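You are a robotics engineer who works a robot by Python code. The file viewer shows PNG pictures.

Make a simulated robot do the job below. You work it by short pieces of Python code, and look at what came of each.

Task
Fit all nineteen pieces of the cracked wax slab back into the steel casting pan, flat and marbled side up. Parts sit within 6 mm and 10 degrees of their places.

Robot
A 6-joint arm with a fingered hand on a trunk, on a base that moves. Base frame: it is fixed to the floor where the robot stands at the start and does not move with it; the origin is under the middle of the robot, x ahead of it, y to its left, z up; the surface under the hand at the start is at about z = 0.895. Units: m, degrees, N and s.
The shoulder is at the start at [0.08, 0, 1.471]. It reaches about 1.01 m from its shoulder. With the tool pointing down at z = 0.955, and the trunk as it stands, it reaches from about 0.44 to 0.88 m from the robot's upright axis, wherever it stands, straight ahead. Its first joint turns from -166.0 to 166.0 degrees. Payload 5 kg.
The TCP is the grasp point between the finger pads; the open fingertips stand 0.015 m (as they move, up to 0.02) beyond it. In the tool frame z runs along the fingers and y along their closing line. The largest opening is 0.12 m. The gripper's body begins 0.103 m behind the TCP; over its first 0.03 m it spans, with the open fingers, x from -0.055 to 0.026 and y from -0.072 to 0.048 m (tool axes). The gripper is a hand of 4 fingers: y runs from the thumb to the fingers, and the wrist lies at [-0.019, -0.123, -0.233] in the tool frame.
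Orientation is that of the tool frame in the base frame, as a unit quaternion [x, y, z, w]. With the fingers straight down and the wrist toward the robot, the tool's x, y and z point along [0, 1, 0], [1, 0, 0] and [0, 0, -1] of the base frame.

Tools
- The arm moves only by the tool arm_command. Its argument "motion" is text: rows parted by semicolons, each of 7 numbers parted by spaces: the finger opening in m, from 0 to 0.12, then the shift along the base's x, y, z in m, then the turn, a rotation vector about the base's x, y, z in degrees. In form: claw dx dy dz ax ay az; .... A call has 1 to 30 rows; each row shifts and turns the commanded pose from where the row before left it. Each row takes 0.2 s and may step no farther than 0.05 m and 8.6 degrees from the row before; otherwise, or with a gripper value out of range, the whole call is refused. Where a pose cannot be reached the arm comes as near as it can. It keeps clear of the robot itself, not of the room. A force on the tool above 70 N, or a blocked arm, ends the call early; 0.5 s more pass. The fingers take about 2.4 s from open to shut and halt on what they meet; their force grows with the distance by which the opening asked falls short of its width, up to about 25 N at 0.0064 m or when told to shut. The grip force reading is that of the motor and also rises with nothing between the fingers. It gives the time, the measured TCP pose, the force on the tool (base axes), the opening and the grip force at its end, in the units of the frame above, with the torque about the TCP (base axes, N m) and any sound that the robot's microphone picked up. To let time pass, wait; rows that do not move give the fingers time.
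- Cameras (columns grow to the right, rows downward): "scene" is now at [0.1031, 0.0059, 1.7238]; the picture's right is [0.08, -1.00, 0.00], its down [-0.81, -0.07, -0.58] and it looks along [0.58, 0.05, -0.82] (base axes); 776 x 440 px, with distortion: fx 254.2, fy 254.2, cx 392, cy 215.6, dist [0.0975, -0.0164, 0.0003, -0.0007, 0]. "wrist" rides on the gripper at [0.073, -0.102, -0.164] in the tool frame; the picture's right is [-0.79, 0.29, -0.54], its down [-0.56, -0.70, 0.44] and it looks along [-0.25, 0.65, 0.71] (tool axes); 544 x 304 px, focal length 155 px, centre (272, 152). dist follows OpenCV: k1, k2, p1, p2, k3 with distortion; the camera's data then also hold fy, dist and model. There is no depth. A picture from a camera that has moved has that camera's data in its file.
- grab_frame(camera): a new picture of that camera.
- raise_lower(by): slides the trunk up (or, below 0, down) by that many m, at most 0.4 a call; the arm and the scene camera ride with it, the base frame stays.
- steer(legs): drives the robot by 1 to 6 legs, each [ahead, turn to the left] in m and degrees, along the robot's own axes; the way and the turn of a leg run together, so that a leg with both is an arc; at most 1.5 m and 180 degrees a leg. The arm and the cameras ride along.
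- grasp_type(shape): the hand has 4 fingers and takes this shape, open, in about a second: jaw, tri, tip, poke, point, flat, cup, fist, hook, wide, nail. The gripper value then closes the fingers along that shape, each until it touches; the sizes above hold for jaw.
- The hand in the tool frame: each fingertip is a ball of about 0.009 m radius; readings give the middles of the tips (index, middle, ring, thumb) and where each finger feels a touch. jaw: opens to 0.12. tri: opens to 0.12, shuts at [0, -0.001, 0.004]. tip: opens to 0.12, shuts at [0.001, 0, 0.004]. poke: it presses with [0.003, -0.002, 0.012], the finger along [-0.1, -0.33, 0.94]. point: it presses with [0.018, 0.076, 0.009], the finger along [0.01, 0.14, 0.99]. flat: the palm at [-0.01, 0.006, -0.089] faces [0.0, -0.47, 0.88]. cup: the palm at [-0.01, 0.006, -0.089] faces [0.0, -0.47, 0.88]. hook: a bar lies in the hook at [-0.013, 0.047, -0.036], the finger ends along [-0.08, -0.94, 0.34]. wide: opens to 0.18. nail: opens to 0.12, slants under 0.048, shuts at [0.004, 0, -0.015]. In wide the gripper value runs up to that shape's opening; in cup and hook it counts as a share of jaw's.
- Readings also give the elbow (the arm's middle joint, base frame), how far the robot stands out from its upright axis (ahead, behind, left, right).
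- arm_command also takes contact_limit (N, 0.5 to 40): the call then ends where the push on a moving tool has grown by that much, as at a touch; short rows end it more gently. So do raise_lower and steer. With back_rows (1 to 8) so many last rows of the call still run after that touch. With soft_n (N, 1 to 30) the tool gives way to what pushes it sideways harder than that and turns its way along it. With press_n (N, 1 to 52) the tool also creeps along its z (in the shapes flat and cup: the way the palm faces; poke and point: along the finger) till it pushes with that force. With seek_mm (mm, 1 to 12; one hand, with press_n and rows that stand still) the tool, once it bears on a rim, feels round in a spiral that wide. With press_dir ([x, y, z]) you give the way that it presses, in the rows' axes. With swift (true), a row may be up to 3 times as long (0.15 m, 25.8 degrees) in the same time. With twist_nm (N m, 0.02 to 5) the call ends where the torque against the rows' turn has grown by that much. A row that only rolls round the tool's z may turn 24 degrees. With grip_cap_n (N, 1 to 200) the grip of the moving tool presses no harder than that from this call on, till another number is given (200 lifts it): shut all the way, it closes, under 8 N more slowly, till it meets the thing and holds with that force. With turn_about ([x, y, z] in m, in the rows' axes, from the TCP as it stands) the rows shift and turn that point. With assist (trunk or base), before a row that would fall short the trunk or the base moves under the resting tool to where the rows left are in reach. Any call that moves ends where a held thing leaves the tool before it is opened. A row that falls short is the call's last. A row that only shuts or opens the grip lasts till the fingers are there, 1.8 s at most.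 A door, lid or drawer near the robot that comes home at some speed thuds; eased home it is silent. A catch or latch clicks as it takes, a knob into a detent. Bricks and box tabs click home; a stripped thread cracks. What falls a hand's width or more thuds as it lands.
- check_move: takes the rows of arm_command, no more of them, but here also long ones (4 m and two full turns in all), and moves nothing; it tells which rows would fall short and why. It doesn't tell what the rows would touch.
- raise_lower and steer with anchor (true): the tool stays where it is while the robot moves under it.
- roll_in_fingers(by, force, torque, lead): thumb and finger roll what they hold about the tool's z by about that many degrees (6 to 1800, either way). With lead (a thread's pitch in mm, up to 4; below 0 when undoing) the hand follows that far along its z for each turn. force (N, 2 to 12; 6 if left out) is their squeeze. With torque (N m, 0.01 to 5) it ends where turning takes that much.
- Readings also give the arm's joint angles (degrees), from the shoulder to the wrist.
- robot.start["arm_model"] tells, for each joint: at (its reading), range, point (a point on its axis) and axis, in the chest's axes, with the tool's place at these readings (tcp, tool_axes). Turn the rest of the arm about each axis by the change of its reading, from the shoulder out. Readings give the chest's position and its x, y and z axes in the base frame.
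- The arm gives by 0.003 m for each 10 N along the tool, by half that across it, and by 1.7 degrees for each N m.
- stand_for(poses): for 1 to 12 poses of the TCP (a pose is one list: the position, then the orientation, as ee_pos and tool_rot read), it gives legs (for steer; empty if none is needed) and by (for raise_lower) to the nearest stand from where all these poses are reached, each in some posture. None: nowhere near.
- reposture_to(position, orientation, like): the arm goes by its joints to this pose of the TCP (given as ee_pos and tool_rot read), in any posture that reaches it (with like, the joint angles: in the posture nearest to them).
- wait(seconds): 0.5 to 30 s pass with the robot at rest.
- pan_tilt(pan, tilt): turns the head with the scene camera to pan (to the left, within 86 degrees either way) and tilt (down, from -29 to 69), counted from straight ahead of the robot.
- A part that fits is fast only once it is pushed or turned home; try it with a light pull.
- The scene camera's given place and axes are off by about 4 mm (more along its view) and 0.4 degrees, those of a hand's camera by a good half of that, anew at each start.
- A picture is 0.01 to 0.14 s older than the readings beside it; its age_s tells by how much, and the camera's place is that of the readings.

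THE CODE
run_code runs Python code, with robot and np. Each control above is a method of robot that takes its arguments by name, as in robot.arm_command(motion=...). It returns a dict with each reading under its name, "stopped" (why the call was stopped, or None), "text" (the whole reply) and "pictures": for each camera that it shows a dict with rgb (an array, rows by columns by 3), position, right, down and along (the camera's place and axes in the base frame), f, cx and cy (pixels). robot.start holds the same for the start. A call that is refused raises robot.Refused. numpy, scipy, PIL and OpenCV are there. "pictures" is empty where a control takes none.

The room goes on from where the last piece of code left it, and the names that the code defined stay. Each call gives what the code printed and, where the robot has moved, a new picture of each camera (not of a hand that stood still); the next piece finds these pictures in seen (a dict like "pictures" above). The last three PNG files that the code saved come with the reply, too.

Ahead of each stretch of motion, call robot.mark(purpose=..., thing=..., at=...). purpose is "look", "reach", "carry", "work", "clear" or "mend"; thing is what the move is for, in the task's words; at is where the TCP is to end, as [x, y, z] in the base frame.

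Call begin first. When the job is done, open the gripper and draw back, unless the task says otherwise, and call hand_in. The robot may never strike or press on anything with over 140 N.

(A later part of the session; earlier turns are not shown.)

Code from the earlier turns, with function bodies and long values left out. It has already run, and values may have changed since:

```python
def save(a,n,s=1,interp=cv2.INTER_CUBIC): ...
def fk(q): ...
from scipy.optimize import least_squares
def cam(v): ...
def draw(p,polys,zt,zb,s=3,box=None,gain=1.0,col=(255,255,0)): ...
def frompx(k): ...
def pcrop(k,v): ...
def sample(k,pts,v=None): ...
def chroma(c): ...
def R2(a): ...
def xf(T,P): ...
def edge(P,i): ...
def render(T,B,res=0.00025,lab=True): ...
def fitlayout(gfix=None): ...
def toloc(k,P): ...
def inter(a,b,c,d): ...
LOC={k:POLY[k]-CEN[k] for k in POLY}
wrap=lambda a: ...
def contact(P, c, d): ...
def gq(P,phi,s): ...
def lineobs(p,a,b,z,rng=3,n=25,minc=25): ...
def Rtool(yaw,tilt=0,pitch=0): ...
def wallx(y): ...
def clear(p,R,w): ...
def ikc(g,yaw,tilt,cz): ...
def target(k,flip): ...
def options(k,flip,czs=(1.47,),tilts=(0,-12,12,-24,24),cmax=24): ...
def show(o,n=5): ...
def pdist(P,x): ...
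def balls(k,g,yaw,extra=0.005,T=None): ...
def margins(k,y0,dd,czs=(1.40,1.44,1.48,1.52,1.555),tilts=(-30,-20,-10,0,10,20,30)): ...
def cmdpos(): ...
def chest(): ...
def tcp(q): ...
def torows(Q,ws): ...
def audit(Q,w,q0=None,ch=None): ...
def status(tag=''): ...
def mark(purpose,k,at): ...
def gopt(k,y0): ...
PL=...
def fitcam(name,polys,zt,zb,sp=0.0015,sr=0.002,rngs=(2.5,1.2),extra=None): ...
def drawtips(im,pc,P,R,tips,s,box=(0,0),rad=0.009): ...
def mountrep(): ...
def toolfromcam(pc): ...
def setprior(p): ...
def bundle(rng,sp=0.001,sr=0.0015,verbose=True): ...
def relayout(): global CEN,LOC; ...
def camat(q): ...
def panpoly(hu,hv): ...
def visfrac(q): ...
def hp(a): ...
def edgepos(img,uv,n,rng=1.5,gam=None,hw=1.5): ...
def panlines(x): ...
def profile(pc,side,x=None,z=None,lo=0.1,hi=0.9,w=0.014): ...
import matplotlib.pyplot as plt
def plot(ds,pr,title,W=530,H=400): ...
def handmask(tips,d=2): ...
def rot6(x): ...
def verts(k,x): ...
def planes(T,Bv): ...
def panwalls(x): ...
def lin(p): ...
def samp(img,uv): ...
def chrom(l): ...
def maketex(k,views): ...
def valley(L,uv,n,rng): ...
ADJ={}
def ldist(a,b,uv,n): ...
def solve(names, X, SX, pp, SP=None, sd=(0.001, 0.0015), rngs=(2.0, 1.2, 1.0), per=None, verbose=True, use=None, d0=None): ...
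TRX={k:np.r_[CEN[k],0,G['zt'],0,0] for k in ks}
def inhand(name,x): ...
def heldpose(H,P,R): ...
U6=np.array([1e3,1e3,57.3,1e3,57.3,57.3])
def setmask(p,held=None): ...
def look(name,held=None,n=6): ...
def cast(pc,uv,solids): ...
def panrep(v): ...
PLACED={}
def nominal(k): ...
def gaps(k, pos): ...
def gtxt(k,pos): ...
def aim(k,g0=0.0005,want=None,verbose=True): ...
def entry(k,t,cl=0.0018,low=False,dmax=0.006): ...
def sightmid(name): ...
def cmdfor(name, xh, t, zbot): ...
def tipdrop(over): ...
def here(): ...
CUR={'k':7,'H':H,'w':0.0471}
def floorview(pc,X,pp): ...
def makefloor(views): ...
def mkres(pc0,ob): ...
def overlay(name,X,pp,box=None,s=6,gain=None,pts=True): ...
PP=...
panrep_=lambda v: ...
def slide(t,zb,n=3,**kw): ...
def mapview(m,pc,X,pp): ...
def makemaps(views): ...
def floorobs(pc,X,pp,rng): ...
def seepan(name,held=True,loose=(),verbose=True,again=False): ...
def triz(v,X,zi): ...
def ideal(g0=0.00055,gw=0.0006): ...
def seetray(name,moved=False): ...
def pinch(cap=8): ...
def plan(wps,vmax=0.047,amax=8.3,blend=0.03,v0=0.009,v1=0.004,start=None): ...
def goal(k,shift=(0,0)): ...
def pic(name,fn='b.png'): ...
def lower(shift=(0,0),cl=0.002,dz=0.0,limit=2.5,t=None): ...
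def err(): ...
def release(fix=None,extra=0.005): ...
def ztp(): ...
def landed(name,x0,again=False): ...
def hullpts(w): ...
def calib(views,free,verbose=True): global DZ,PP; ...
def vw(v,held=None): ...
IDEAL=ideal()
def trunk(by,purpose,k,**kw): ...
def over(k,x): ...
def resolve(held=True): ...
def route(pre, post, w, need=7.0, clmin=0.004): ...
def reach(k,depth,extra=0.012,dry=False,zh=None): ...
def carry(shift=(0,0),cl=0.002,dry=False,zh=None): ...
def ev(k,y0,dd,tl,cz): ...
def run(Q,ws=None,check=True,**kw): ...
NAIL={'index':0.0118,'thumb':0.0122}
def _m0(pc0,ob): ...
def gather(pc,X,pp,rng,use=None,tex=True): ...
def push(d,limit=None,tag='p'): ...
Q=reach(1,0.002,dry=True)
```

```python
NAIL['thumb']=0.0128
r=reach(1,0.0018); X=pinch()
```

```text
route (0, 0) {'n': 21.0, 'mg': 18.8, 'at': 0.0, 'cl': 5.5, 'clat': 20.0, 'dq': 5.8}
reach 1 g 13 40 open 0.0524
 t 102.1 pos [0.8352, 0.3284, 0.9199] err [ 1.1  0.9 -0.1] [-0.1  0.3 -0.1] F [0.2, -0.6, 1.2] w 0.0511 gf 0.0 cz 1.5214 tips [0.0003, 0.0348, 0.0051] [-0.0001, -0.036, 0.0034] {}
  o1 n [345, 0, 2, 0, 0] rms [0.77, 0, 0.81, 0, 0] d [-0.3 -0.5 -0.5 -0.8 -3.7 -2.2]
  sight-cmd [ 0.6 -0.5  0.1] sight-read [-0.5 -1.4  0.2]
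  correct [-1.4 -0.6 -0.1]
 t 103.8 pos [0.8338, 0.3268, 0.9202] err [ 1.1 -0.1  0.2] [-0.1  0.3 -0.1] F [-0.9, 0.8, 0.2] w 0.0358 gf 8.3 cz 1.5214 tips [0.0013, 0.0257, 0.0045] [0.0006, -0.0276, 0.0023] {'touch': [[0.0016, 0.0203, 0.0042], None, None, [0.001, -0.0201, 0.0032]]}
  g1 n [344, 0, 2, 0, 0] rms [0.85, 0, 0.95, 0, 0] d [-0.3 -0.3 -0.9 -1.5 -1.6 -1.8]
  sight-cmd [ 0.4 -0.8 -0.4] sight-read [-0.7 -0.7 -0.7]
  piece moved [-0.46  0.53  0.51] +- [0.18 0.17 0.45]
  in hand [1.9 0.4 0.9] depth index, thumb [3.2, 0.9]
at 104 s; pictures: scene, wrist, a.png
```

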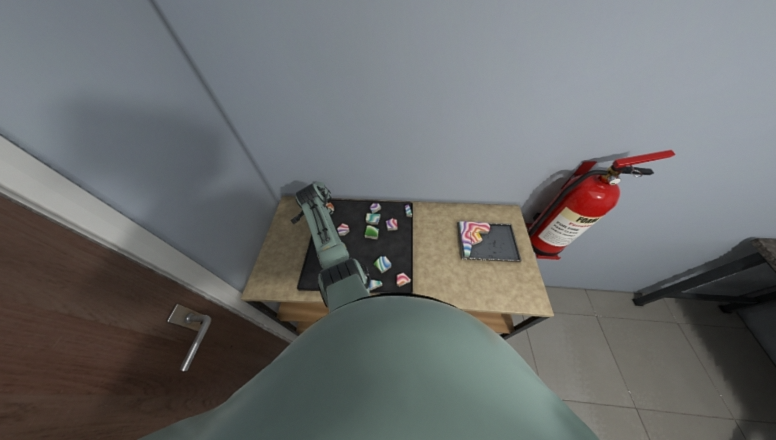

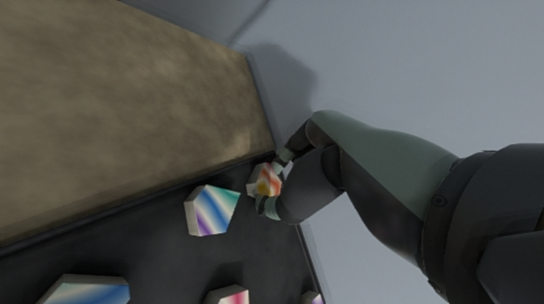

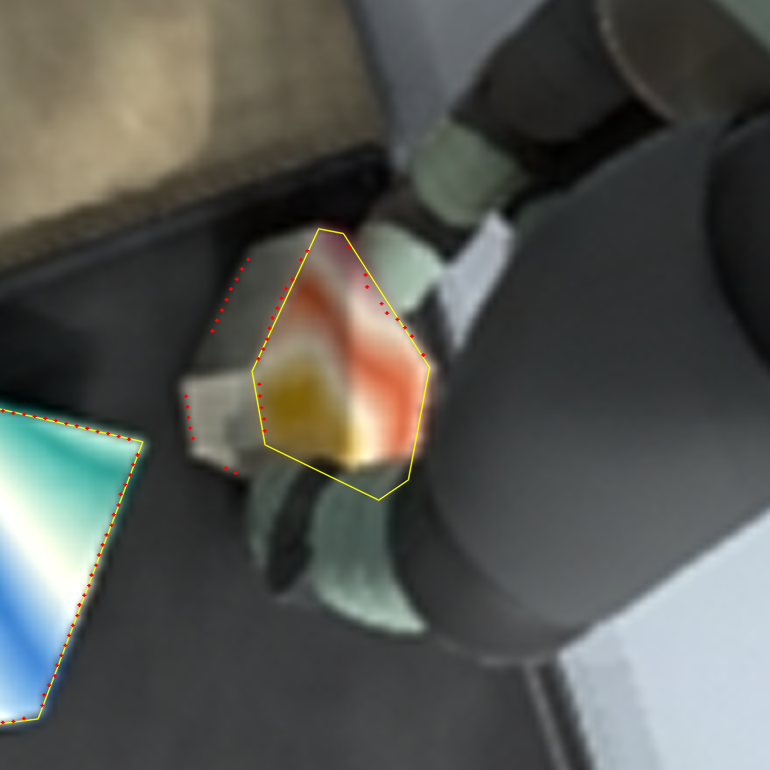

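```python
CUR['turn']=-122
X=carry()
```

```text
entry [-1.8 -3.5] {5: (4.8, 5.1), 17: (3.0, 2.0), 4: (2.4, 2.0)}
  release underside 0.9180 {'thumb': {17}}
  route (0, 0) {'n': 20.0, 'mg': 16.3, 'at': 20.0, 'cl': 6.9, 'clat': 0.0, 'dq': 5.8}
carry 1 [  0.7417  -0.3144   0.9424 -86.783  -19.    ]
 t 108.3 pos [0.7414, -0.3152, 0.9464] err [-1.6 -0.8  0.2] [0.2 0.1 0.3] F [-0.2, -0.2, -0.7] w 0.0353 gf 8.4 cz 1.5214 tips [0.0008, 0.0258, 0.0051] [0.0006, -0.0276, 0.0023] {'touch': [[0.0019, 0.0201, 0.0044], None, None, [0.002, -0.0197, 0.0029]]}
  c1 n [89, 91, 3, 163, 7] rms [1.14, 0.46, 0.62, 0.3, 3.74] d [-0.6  2.2 -0.1  0.4  1.   0.5]
  moved {7: [0.1, 0.7, 0.1], 5: [-0.0, -0.6, 0.1]}
  slip [ 0.25 -0.38 -0.04 -0.04  0.88 -0.13] tilt [ 0.8 -0.2] under 0.9268
  gaps {5: (3.8, 4.2), 17: (1.0, 0.4), 4: (2.7, 2.7)}
  sight-cmd [-1.5  1.8  0.1] sight-read [ 0.1  2.6 -0.1]
at 108 s; pictures: scene, wrist, b.png
```

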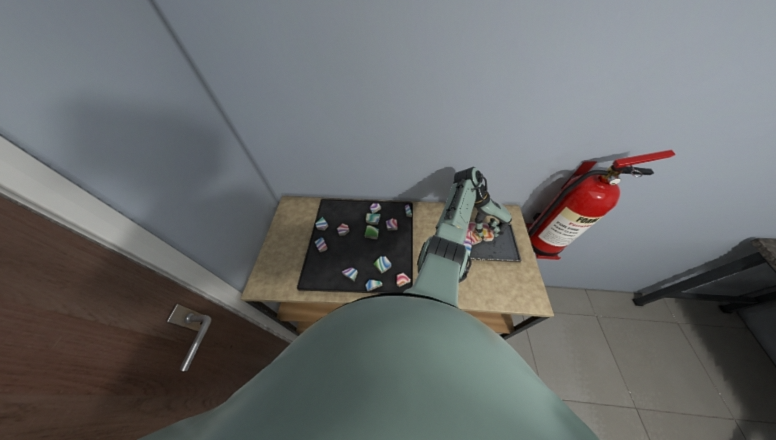

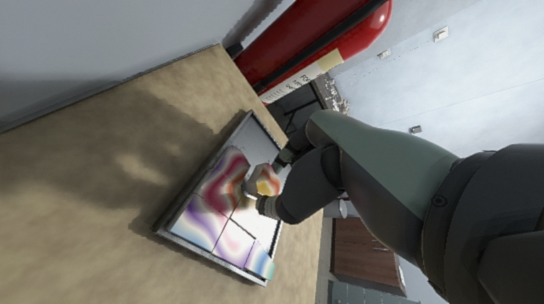

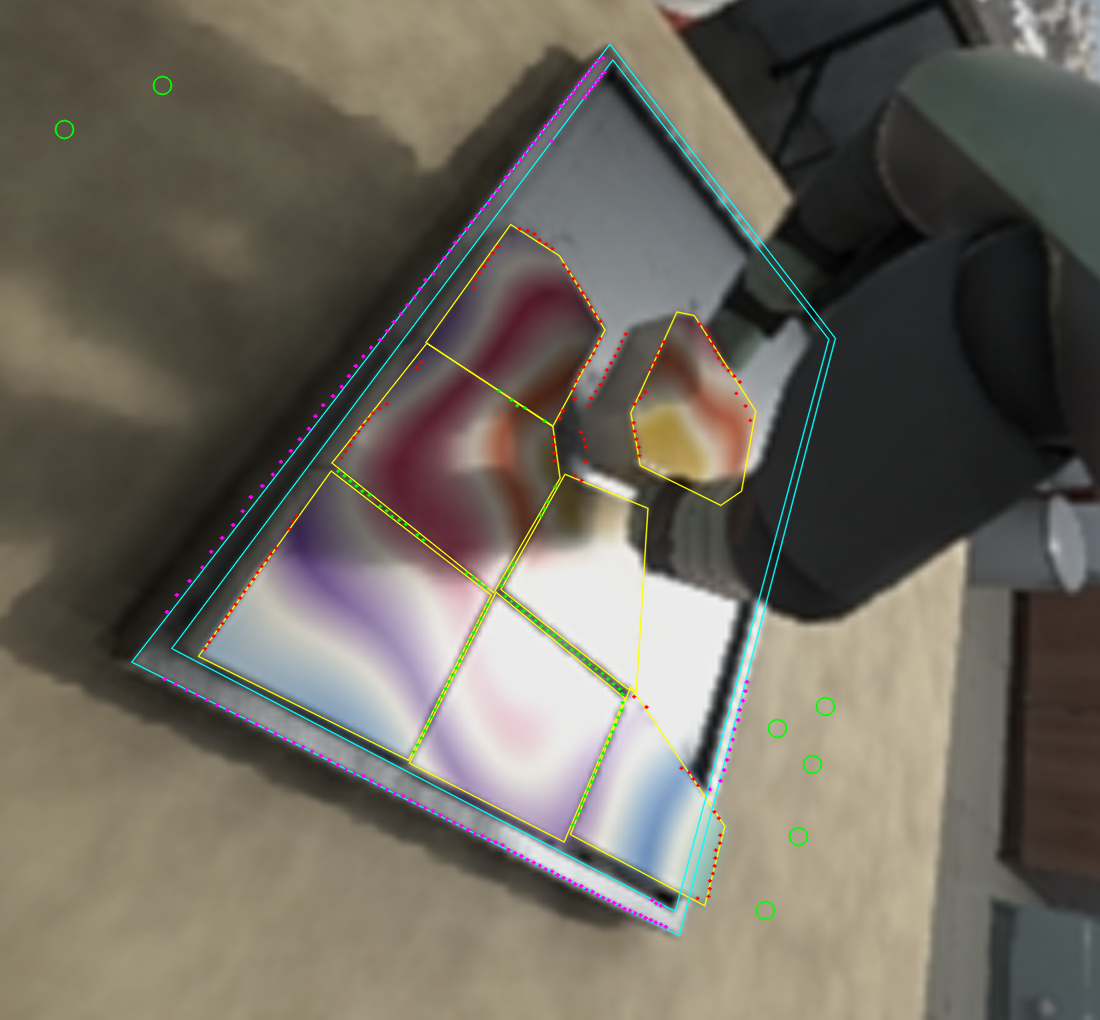

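```python
X=lower(shift=(0,0.0005)); resolve()
```

```text
entry [-1.9 -4.2] {5: (4.6, 4.8), 17: (2.9, 2.0), 4: (2.3, 2.0)}
  underside 0.9180 {'thumb': {17}} gaps at goal {5: (0.2, 0.5), 17: (-0.5, -1.5), 4: (0.3, 0.0)}
 t 109.8 pos [0.745, -0.3125, 0.9368] err [-0.5 -0.5 -0.6] [0.3 0.2 0.4] F [0.8, -0.2, 1.0] w 0.0353 gf 7.8 cz 1.5214 tips [0.0008, 0.0258, 0.0051] [0.0006, -0.0276, 0.0023] {'touch': [[0.0019, 0.0202, 0.004], None, None, [0.002, -0.0208, 0.0045]]}
  s1 n [89, 88, 3, 156, 9] rms [0.83, 0.58, 0.62, 0.37, 3.63] d [-0.7  2.2  0.4  0.   0.1  0.5]
  moved {15: [-0.0, 0.4, -0.0], 17: [0.1, 0.4, -0.1]}
  slip [ 0.08 -0.14  0.23 -0.04  0.59  0.  ] tilt [ 1.4 -0.2] under 0.9179
  gaps {5: (-0.1, 0.1), 17: (0.1, -0.7), 4: (-0.3, -0.4)}
  sight-cmd [-0.9  1.9  0.1] sight-read [-0.4  2.4  0.6]
  to go x,y,turn,z [-0.6 -0.1 -0.1  0.1]
  pushed by contact {17: [-0.1, 0.4, -0.2]}
at 110 s; pictures: scene, wrist, b.png
```

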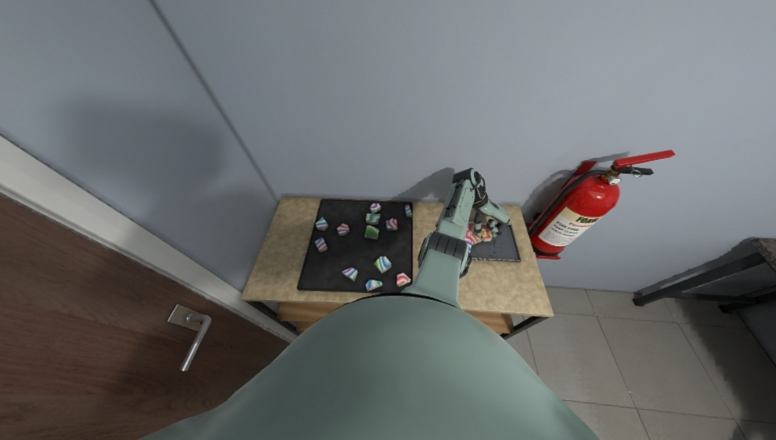

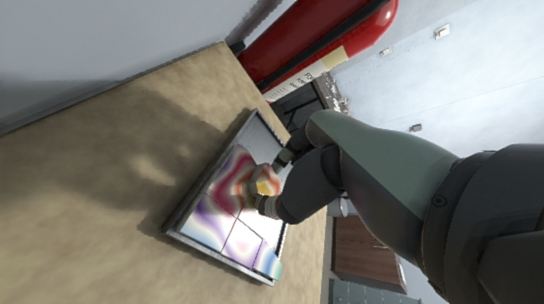

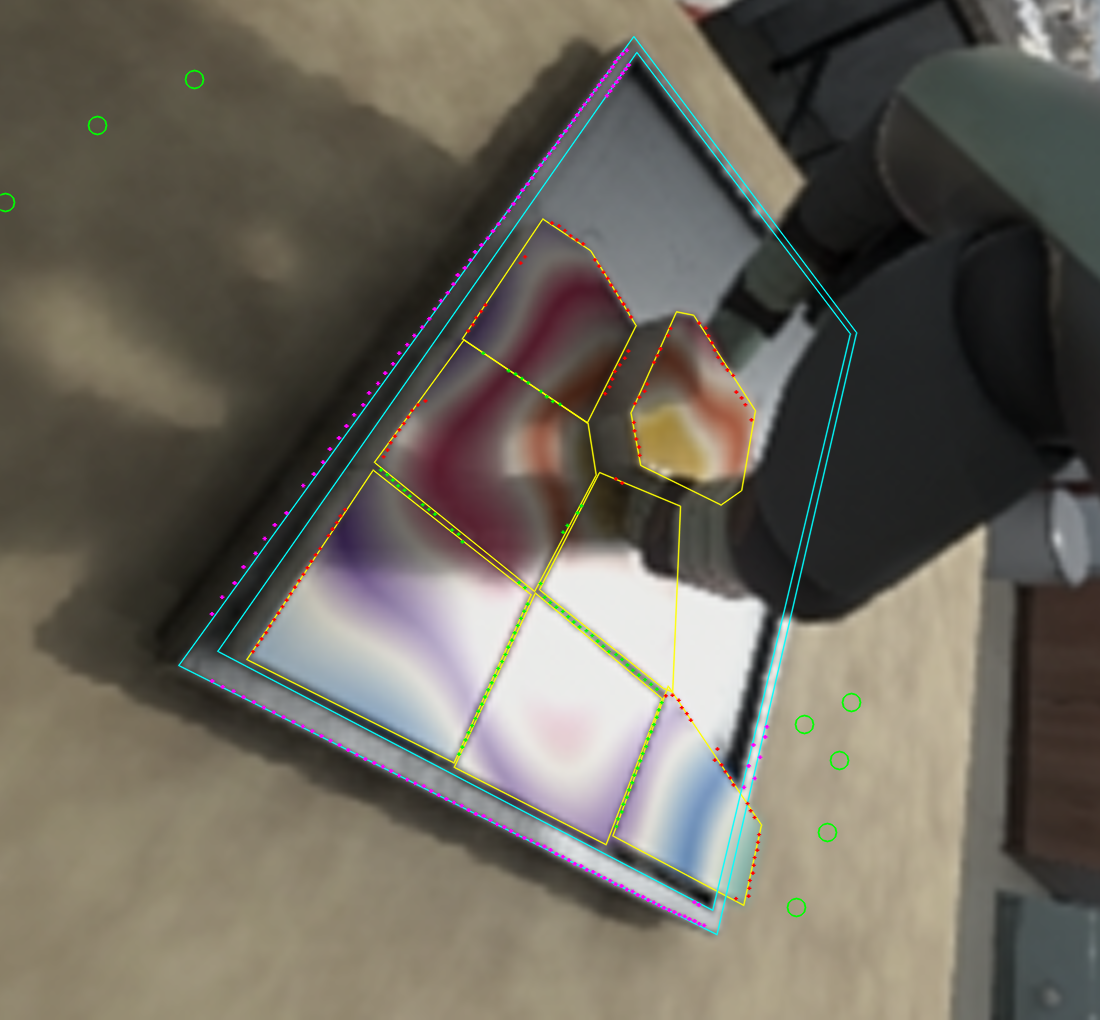

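```python
X=release(fix=(-0.3,-0.1,0,1.0))
```

```text
t 111.7 pos [0.7446, -0.3112, 0.9381] err [-0.6  0.9 -0.3] [0.3 0.2 0.4] F [-0.1, -0.4, -0.3] w 0.0454 gf 0.1 cz 1.5214 tips [0.0004, 0.0325, 0.0055] [0.0011, -0.0325, 0.0027] {'mean force': [-0.03, 0.27, -0.27]}
  r1 n [94, 110, 4, 157, 6] rms [1.46, 0.48, 0.66, 0.36, 3.06] d [-0.5  1.8  0.  -0.4 -0.3  1.1]
  moved {5: [0.2, 0.1, -0.5], 4: [0.5, -0.0, 0.1]}
  sight-cmd [-0.6  2.1 -0.1] sight-read [-0.1  1.2  0.2]
  landed 1 shift [-1.7 -0.2  0. ] free fit dz,tilt [-0.6  0.6 -1. ] +- [1.4 1.  0.8] gaps {5: (1.7, 2.0), 17: (0.1, -0.5), 4: (2.3, 2.1)} off nominal [-0.5  0.9] 0.1
at 112 s; pictures: scene, wrist, b.png
```

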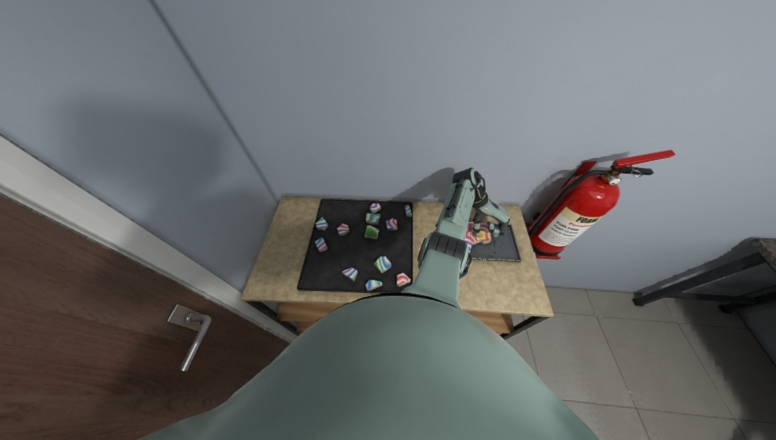

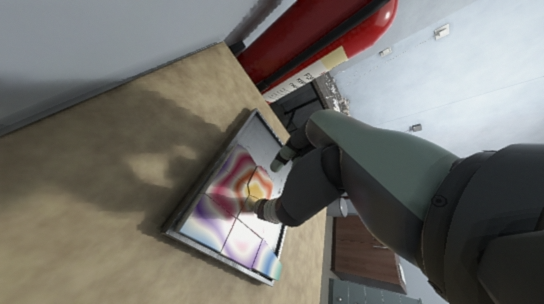

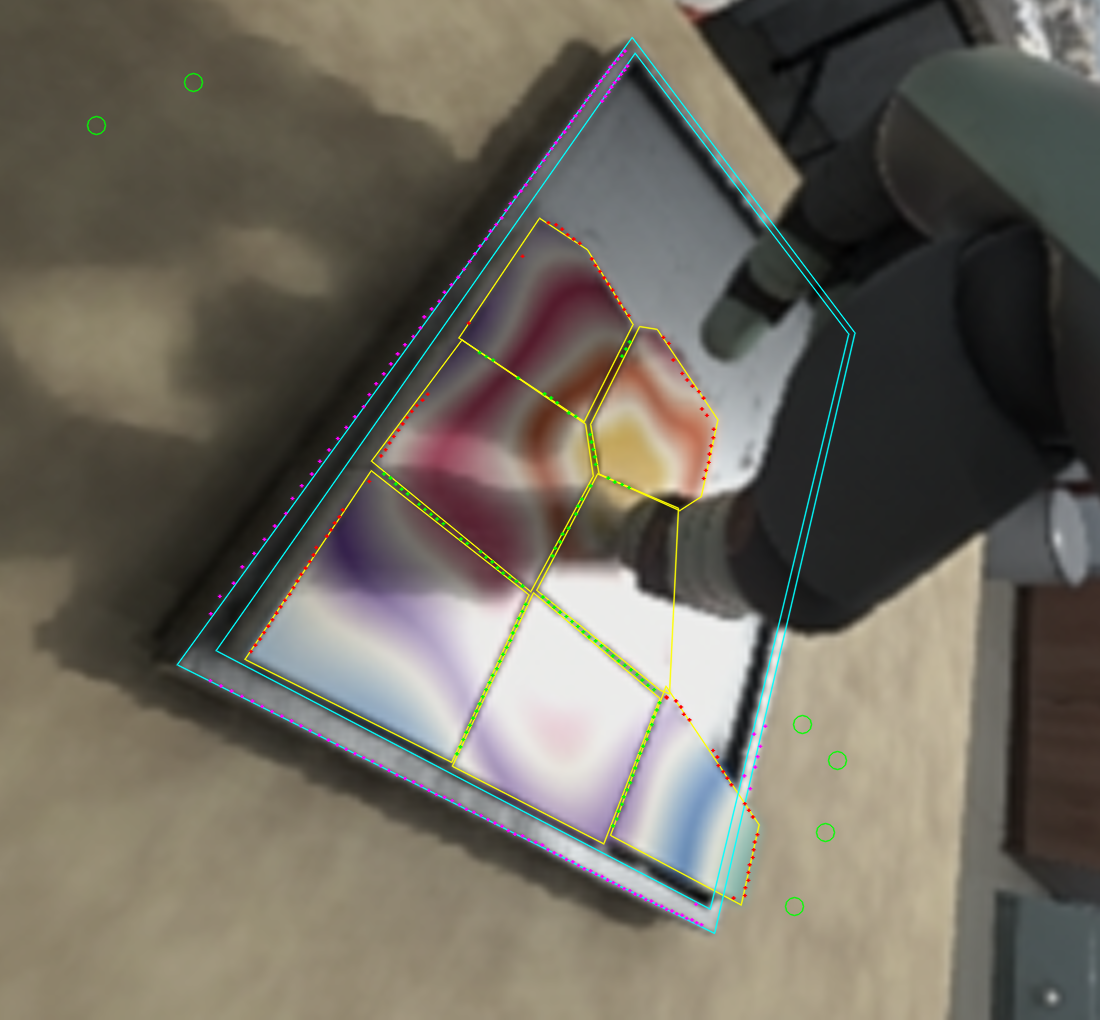

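```python
print(PL[19], gopt(19,PL[19][0]))
print(ev(19,27,-184,12,chest()[2]))
Q=reach(19,0.002,dry=True)
print(gtxt(19,{**PLACED,19:IDEAL[19]}))
print({k:v for k,v in ADJ.items() if k[0] in (19,8)})
import matplotlib
matplotlib.use('Agg')
import matplotlib.pyplot as plt
def layout(fn='c.png',extra={}):
    fig,ax=plt.subplots(figsize=(11,8.5))
    for k in IDEAL:
        P=xf(IDEAL[k],LOC[k]); ax.fill(-P[:,1]*1e3,P[:,0]*1e3,fc='none',ec='0.7'); ax.text(-IDEAL[k][1]*1e3,IDEAL[k][0]*1e3,str(k))
        if k in TRX:
            g=gopt(k,PL[k][0]); c=xf(IDEAL[k],g['c']); a=np.radians(g['phi'])+IDEAL[k][2]-TRX[k][2]; u=np.array([np.cos(a),np.sin(a)])*g['w']/2; ax.plot(-1e3*np.array([c[1]-u[1],c[1]+u[1]]),1e3*np.array([c[0]-u[0],c[0]+u[0]]),'g-')
    for k,x in {**PLACED,**extra}.items():
        P=xf(x[:3],LOC[k]); ax.fill(-P[:,1]*1e3,P[:,0]*1e3,fc=(1,.8,.6,.5),ec='r')
    P=PP[:2]+(np.array([[1,1],[1,-1],[-1,-1],[-1,1]])*PP[3:5])@R2(PP[2]).T; ax.fill(-P[:,1]*1e3,P[:,0]*1e3,fc='none',ec='b'); ax.set_aspect('equal'); fig.tight_layout(); fig.savefig(fn,dpi=100); plt.close(fig)
layout()
```

```text
(27, 12) {'phi': 27, 's': np.float64(0.0), 'ang': np.float64(2.9632840097506534), 'off': np.float64(0.0004046399302510915), 'vd': np.float64(0.01003136056502303), 'c': array([0.00166193, 0.00084679]), 'w': np.float64(0.033698208917012265), 'e': (4, 2), 'cost': np.float64(3.5702439051272905)}
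30/25 9/4 cl 285 67
  route (0, 0) {'n': 20.0, 'mg': 12.8, 'at': 0.0, 'cl': 27.6, 'clat': 0.0, 'dq': 11.1}
reach 19 g 3 34 open 0.0454
{17: (0.1, -0.6), 1: (-0.1, -0.1)}
{(8, 12): 3, (8, 9): 1, (19, 9): 4, (19, 6): 0, (19, 17): 2, (19, 8): 3, (8, 19): 2, (19, 1): 1}
Traceback (most recent call last):
  File "code80", line 7, in <module>
    import matplotlib
ModuleNotFoundError: No module named 'matplotlib'
at 112 s; pictures: none, as the robot has not moved
```

```python
import cv2
def layout(fn='c.png',extra={},S=4.5):
    im=np.full((800,1000,3),255,np.uint8); T=lambda P:np.c_[500-(np.atleast_2d(P)[:,1]-PP[1])*1e3*S,400-(np.atleast_2d(P)[:,0]-PP[0])*1e3*S]
    pl=lambda P,c,t=1:cv2.polylines(im,[np.round(T(P)*16).astype(np.int32)],True,c,t,cv2.LINE_AA,4)
    for k,x in {**PLACED,**extra}.items(): cv2.fillPoly(im,[np.round(T(xf(x[:3],LOC[k]))*16).astype(np.int32)],(255,225,190),cv2.LINE_AA,4)
    for k in IDEAL:
        pl(xf(IDEAL[k],LOC[k]),(170,170,170)); cv2.putText(im,str(k),tuple(T(IDEAL[k][:2])[0].astype(int).tolist()),0,0.7,(0,0,0),2)
        if k in TRX:
            g=gopt(k,PL[k][0]); c=xf(IDEAL[k],g['c']); a=np.radians(PL[k][0])+IDEAL[k][2]-TRX[k][2]; u=np.array([np.cos(a),np.sin(a)])*g['w']/2; pl(np.array([c-u,c+u]),(0,160,0),2); cv2.circle(im,tuple(T(c+u)[0].astype(int).tolist()),6,(0,160,0),-1)
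    for k,x in {**PLACED,**extra}.items(): pl(xf(x[:3],LOC[k]),(220,0,0))
    pl(PP[:2]+(np.array([[1,1],[1,-1],[-1,-1],[-1,1]])*PP[3:5])@R2(PP[2]).T,(0,0,220)); save(im,fn)
layout()
for cz in (1.50,1.5214,1.54,1.56):
    for tl in (6,12,18): print(cz,tl,ev(19,27,-184,tl,cz),'|',ev(19,27,176,tl,cz),'|',ev(19,-153,176,tl,cz),'|',ev(19,207,-184,tl,cz))
```

```text
1.5 6 28/23 5/0 cl 288 58 | 28/23 -99/-99 cl 288 58 | -99/-99 29/25 cl 208 147 | -99/-99 29/25 cl 208 147
1.5 12 27/22 5/1 cl 285 67 | 27/22 -99/-99 cl 285 67 | -99/-99 27/23 cl 218 144 | -99/-99 27/23 cl 218 144
1.5 18 24/18 6/2 cl 283 75 | 24/18 -99/-99 cl 283 75 | -99/-99 25/21 cl 228 134 | -99/-99 25/21 cl 228 134
1.5214 6 32/26 8/3 cl 288 58 | 32/26 -99/-99 cl 288 58 | -99/-99 31/27 cl 208 147 | -99/-99 31/27 cl 208 147
1.5214 12 30/25 9/4 cl 285 67 | 30/25 -99/-99 cl 285 67 | -99/-99 30/25 cl 218 144 | -99/-99 30/25 cl 218 144
1.5214 18 26/21 10/5 cl 283 75 | 26/21 -99/-99 cl 283 75 | -99/-99 21/24 cl 228 134 | -99/-99 21/24 cl 228 134
1.54 6 34/29 0/7 cl 288 58 | 34/29 -99/-99 cl 288 58 | -99/-99 34/30 cl 208 147 | -99/-99 34/30 cl 208 147
1.54 12 33/28 9/7 cl 285 67 | 33/28 -99/-99 cl 285 67 | -99/-99 27/28 cl 218 144 | -99/-99 27/28 cl 218 144
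1.54 18 29/24 13/8 cl 283 75 | 29/24 -99/-99 cl 283 75 | -99/-99 16/24 cl 228 134 | -99/-99 16/24 cl 228 134
1.56 6 38/32 -99/5 cl 288 58 | 38/32 -99/-99 cl 288 58 | -99/-99 31/33 cl 208 147 | -99/-99 31/33 cl 208 147
1.56 12 36/30 0/11 cl 285 67 | 36/30 -99/-99 cl 285 67 | -99/-99 22/29 cl 218 144 | -99/-99 22/29 cl 218 144
1.56 18 31/26 6/11 cl 283 75 | 31/26 -99/-99 cl 283 75 | -99/-99 10/19 cl 228 134 | -99/-99 10/19 cl 228 134
at 112 s; pictures: c.png
```

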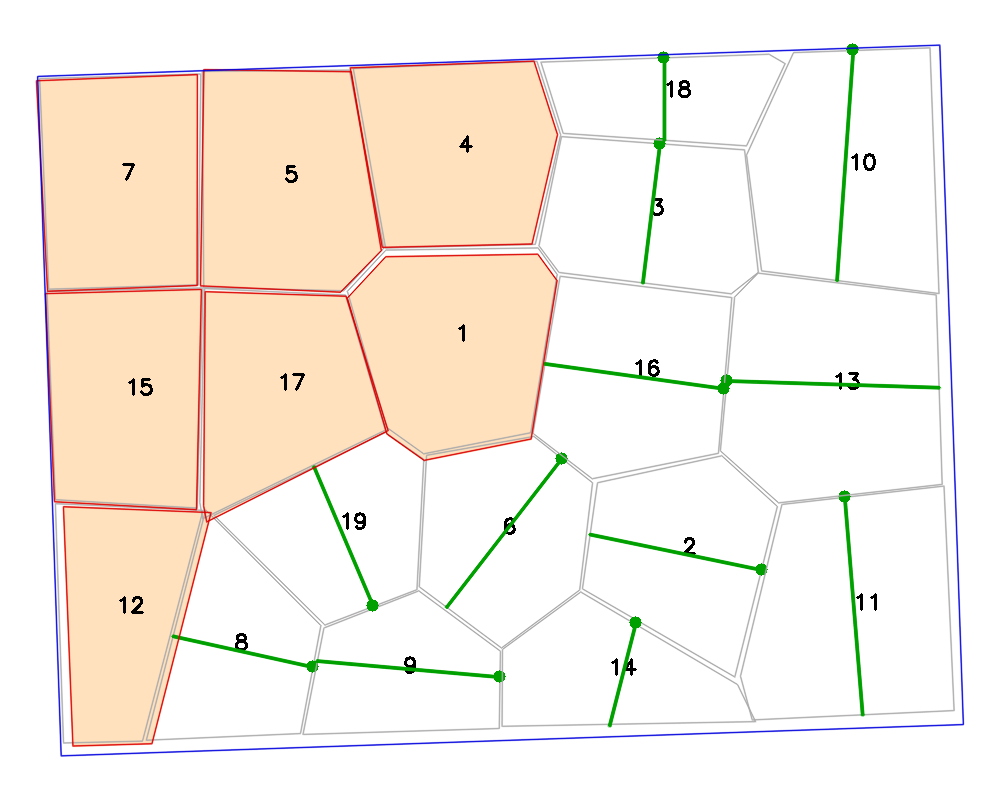

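```python
PL[19]=(27,14)
r=reach(19,0.0015); X=pinch()
```

```text
route (0, 0) {'n': 20.0, 'mg': 12.8, 'at': 0.0, 'cl': 27.6, 'clat': 0.0, 'dq': 11.2}
reach 19 g 3 34 open 0.0454
 t 116.1 pos [0.5497, -0.0022, 0.9218] err [-0.2  0.5  1.4] [-0.2  0.3  0.1] F [-1.2, -0.6, 0.1] w 0.0457 gf 0.1 cz 1.5214 tips [0.0004, 0.0325, 0.0055] [0.0011, -0.0325, 0.0027] {}
  o19 n [383, 0, 6, 0, 0] rms [1.35, 0, 0.39, 0, 0] d [-1.9  0.2  0.1  0.3 -1.2 -0.3]
  sight-cmd [-1.8  0.5  0.9] sight-read [-1.6  0.  -0.5]
  correct [ 1.  -1.6 -0.9]
 t 117.8 pos [0.5494, -0.0053, 0.9203] err [-1.4 -1.1  0.8] [-0.3  0.1 -0. ] F [-0.7, -0.5, -0.1] w 0.0293 gf 8.5 cz 1.5214 tips [0.0015, 0.0212, 0.005] [0.0003, -0.0274, 0.0022] {'touch': [[0.0021, 0.0148, 0.0043], None, None, [0.0006, -0.0193, 0.0032]]}
  g19 n [380, 0, 6, 0, 0] rms [1.22, 0, 0.39, 0, 0] d [-1.   0.7  0.3  0.5 -0.4  0.8]
  sight-cmd [-1.6  0.3  0.8] sight-read [-0.2  1.4 -0. ]
  piece moved [-1.21  0.19  1.95] +- [0.16 0.17 0.6 ]
  in hand [ 1.3 -2.9  2.7] depth index, thumb [2.2, -0.2]
at 118 s; pictures: scene, wrist, a.png
```

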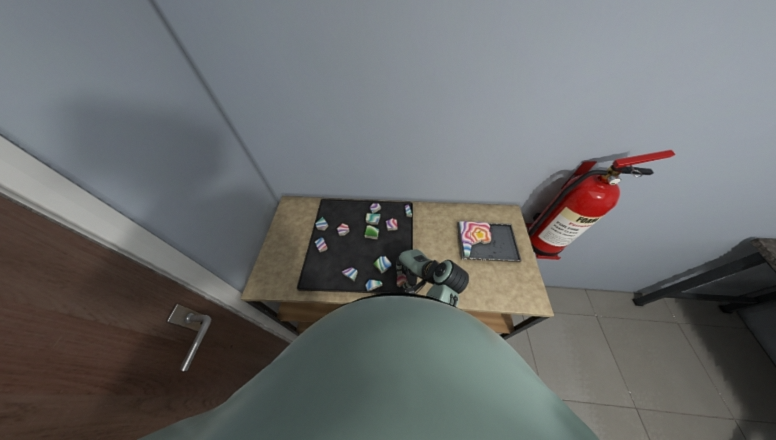

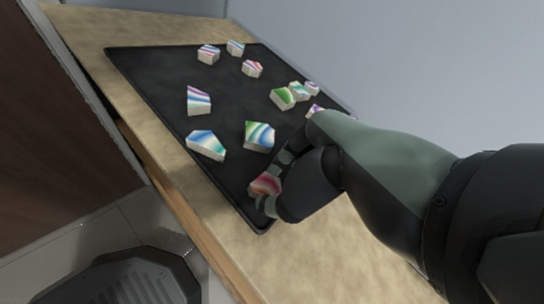

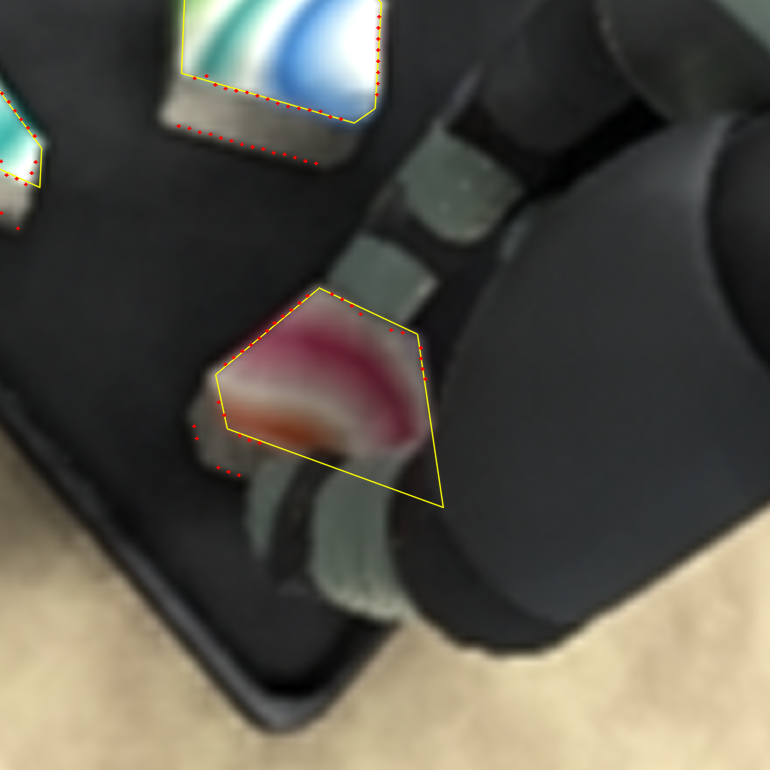

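```python
CUR['turn']=-184
Q=carry(dry=True)
if audit(Q,CUR['w'])['mg']>2: X=carry()
```

```text
entry [-2.8 -0.3] {17: (2.7, 2.0), 1: (2.0, 2.0)}
  release underside 0.9173 {'thumb': {17}}
  route (0, 0) {'n': 28.0, 'mg': 3.7, 'at': 26.0, 'cl': 69.6, 'clat': 28.0, 'dq': 10.3}
carry 19 [   0.6988   -0.286     0.9431 -158.9232   14.    ]
entry [-2.8 -0.3] {17: (2.7, 2.0), 1: (2.0, 2.0)}
  release underside 0.9173 {'thumb': {17}}
  route (0, 0) {'n': 28.0, 'mg': 3.7, 'at': 26.0, 'cl': 69.6, 'clat': 28.0, 'dq': 10.3}
carry 19 [   0.6988   -0.286     0.9431 -158.9232   14.    ]
 t 123.9 pos [0.6972, -0.2855, 0.9471] err [-1.3 -0.4  0.2] [-0.2 -0.2  0.1] F [0.1, -0.3, -0.8] w 0.0288 gf 8.0 cz 1.5214 tips [0.0008, 0.0211, 0.0055] [0.0001, -0.0259, 0.0025] {'touch': [[-0.0001, 0.0152, 0.0057], None, None, [0.0008, -0.0195, 0.003]]}
  c19 n [63, 113, 6, 242, 23] rms [1.98, 0.76, 0.45, 0.55, 1.39] d [-0.4  0.8  0.1  0.8  1.2  1.2]
  moved {5: [-0.1, 0.2, 0.4], 17: [0.4, 0.3, -0.1]}
  slip [ 0.15 -0.27 -0.71 -0.03 -0.22  0.06] tilt [-0.6  0. ] under 0.927
  gaps {17: (3.8, 2.7), 1: (2.5, 2.5)}
  sight-cmd [-1.2  0.6  0.3] sight-read [0.  1.  0.2]
at 124 s; pictures: scene, wrist, b.png
```

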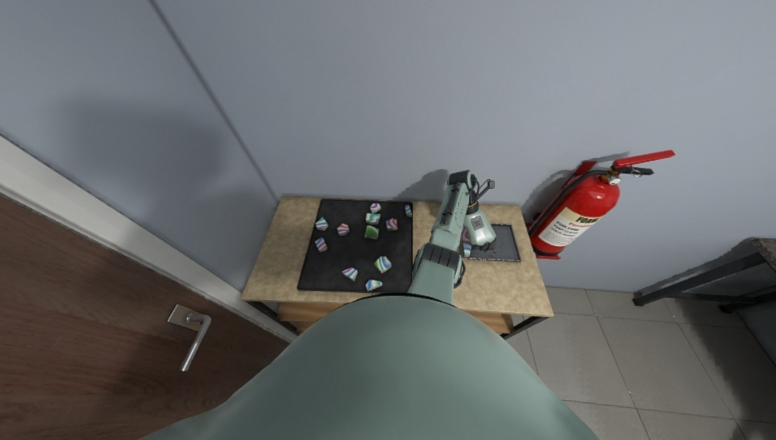

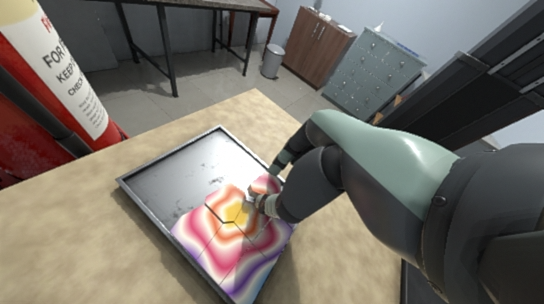

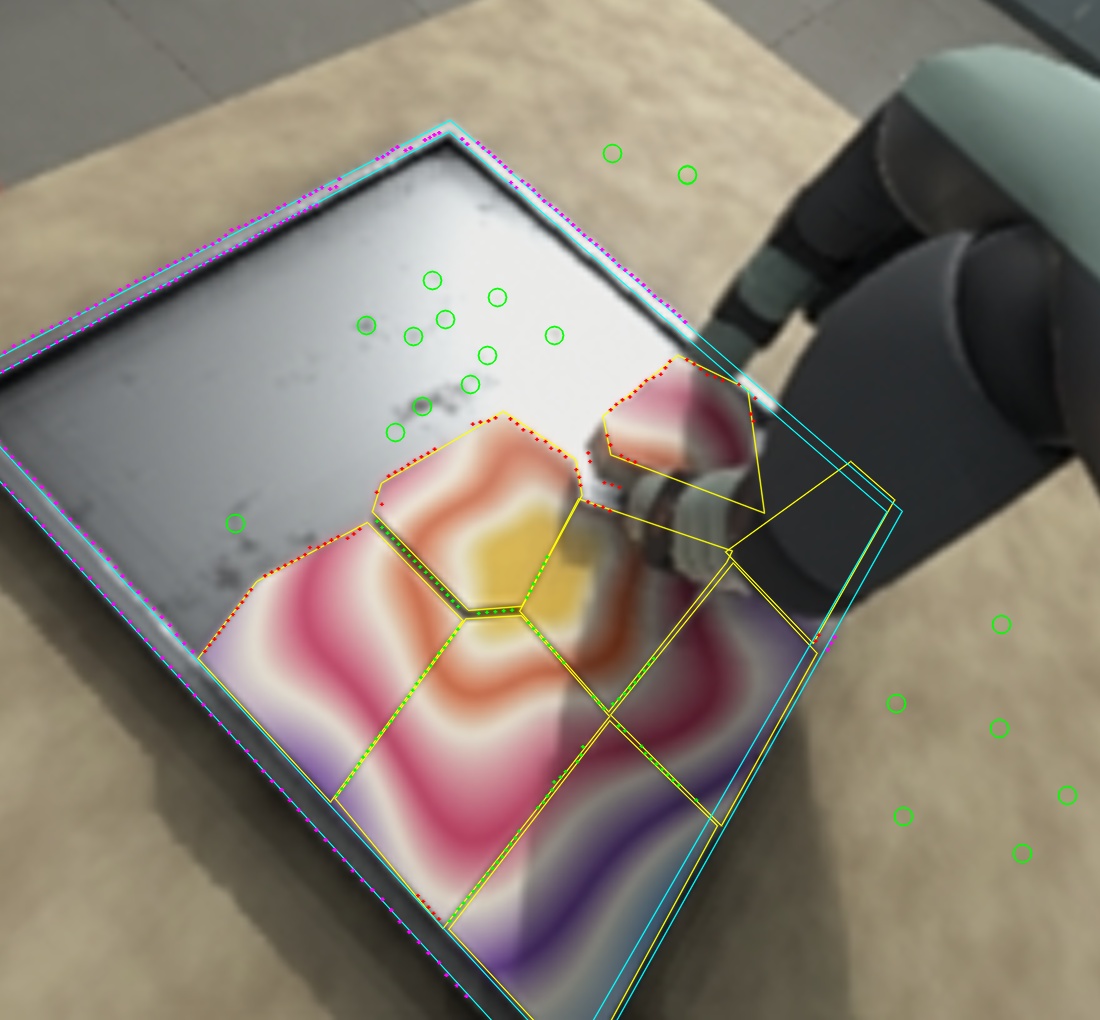

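```python
def pgap(k,x,j,xj=None):
    A=xf(x[:3],LOC[k]); B=xf((PLACED[j] if xj is None else xj)[:3],LOC[j]); best=(-9,None)
    for P,Q,s in ((A,B,1),(B,A,-1)):
        c=P.mean(0)
        for i in range(len(P)):
            p0,p1=P[i],P[(i+1)%len(P)]; e=(p1-p0)/np.linalg.norm(p1-p0); n=np.array([e[1],-e[0]]); n*=np.sign(n@(p0-c)); d=((Q-p0)@n).min()
            if d>best[0]: best=(d,n*s)
    return best
def entry(k,t,cl=0.0018,low=False,dmax=0.006):
    gs=gaps(k,{**PLACED,k:t}); gs={j:v for j,v in gs.items() if low or j in PLACED}
    oth=[j for j in PLACED if j not in gs and j!=k and pgap(k,t,j)[0]<0.006]
    if not gs and not oth: return t.copy()
    def res(d): return np.r_[[5*min(0,(min(v[:2])*1e3-v[2]@d)-cl*1e3) for v in gs.values()],[5*min(0,(pgap(k,t+np.r_[d*1e-3,0],j)[0]-cl)*1e3) for j in oth],0.25*d]
    d=least_squares(res,np.zeros(2),diff_step=None).x*1e-3; d*=min(1,dmax/max(np.linalg.norm(d),1e-9)); e=t.copy(); e[:2]+=d
    print('entry',(d*1e3).round(1),gtxt(k,{**PLACED,k:e}),{j:round(pgap(k,e,j)[0]*1e3,1) for j in oth}); return e
t=goal(19,(0.001,0)); e=entry(19,t,0.002); print({j:round(pgap(19,t,j)[0]*1e3,1) for j in PLACED})
```

```text
entry [-4.1 -0.4] {17: (3.6, 2.9), 1: (2.0, 2.0)} {15: np.float64(6.0), 12: np.float64(2.0)}
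{7: np.float64(46.9), 5: np.float64(31.5), 15: np.float64(4.1), 17: np.float64(-0.9), 12: np.float64(0.8), 4: np.float64(40.2), 1: np.float64(-1.1)}
at 124 s; pictures: none, as the robot has not moved
```

```python
X=lower(shift=(0.001,0),dz=0.0003); resolve()
```

```text
entry [-4.1 -0.4] {17: (3.6, 2.9), 1: (2.0, 2.0)} {15: np.float64(6.0), 12: np.float64(2.0)}
  underside 0.9176 {'thumb': {17}} gaps at goal {17: (-0.3, -0.9), 1: (-1.1, -1.1)}
 t 125.2 pos [0.7023, -0.2849, 0.9374] err [-0.5  0.1 -0.2] [-0.1 -0.2  0. ] F [-1.0, 0.5, 0.5] w 0.0288 gf 7.3 cz 1.5214 tips [0.0008, 0.0225, 0.0052] [0.0001, -0.0259, 0.0025] {'touch': [[0.0013, 0.0152, 0.0048], None, None, [0.0, -0.0194, 0.0047]]}
  s19 n [55, 109, 6, 239, 20] rms [2.15, 0.87, 0.46, 0.57, 1.57] d [-0.2  0.6 -0.1 -1.  -0.1  1.8]
  moved {5: [0.1, 0.3, 0.3], 17: [0.8, 0.2, -0.2], 1: [2.1, -0.6, -0.4]}
  slip [-0.14 -0.01 -0.33 -0.    0.    0.16] tilt [-0.6  0.1] under 0.9171
  gaps {17: (-0.1, -0.8), 1: (0.2, 0.2)}
  sight-cmd [-0.4  0.3 -0.2] sight-read [0.1 0.2 0. ]
  to go x,y,turn,z [-0.8  0.3  0.2  0.5]
  pushed by contact {5: [0.3, -0.1, -0.2], 17: [0.1, 0.5, -0.5]}
at 125 s; pictures: scene, wrist, b.png
```

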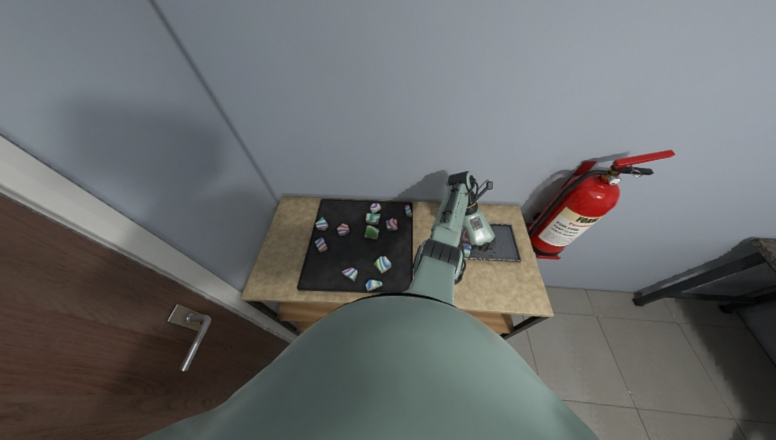

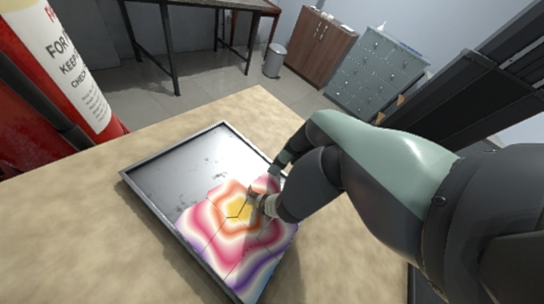

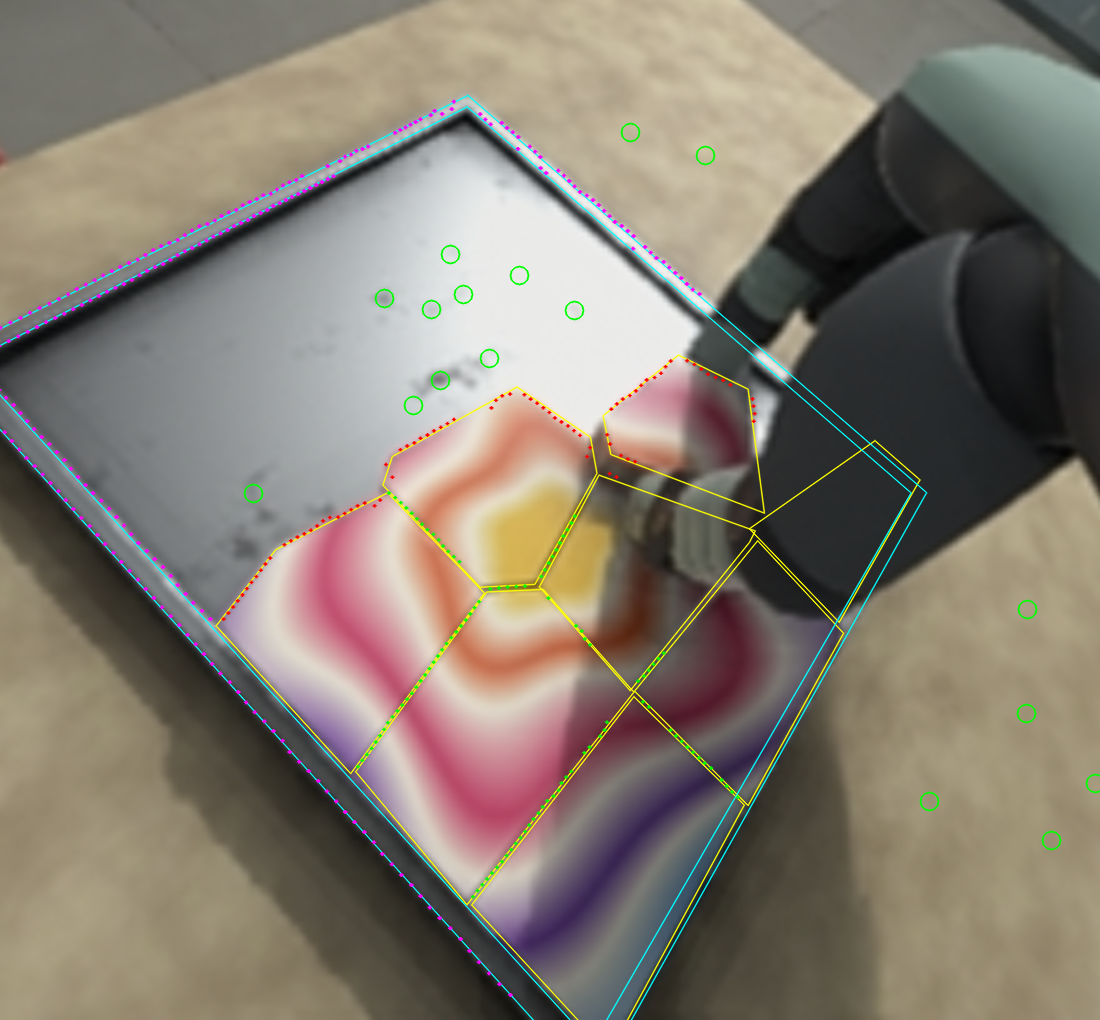

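```python
X=release(fix=(-0.6,0.2,0,0.9))
```

```text
t 127.4 pos [0.7008, -0.2853, 0.9391] err [-1.4 -0.5  0.6] [-0.1 -0.2  0.1] F [0.3, -0.1, -0.5] w 0.0375 gf 0.1 cz 1.5214 tips [-0.0002, 0.0291, 0.0054] [-0.0001, -0.0285, 0.0028] {'mean force': [0.13, -0.05, -0.11]}
  r19 n [76, 115, 7, 235, 21] rms [1.73, 0.95, 0.44, 0.54, 1.28] d [ 0.1  0.6 -0.1 -0.8  0.2  1.8]
  moved {5: [-0.3, 0.1, 0.3], 17: [-0.1, -0.3, 0.1]}
  sight-cmd [-0.6  0.   0.2] sight-read [ 0.8  0.5 -0.4]
  landed 19 shift [-0.4  0.2 -1.3] free fit dz,tilt [-0.2 -0.3  1.6] +- [1.9 2.7 1.8] gaps {17: (1.0, -0.3), 1: (1.4, 1.4)} off nominal [1.9 1. ] -1.5
at 127 s; pictures: scene, wrist, b.png
```

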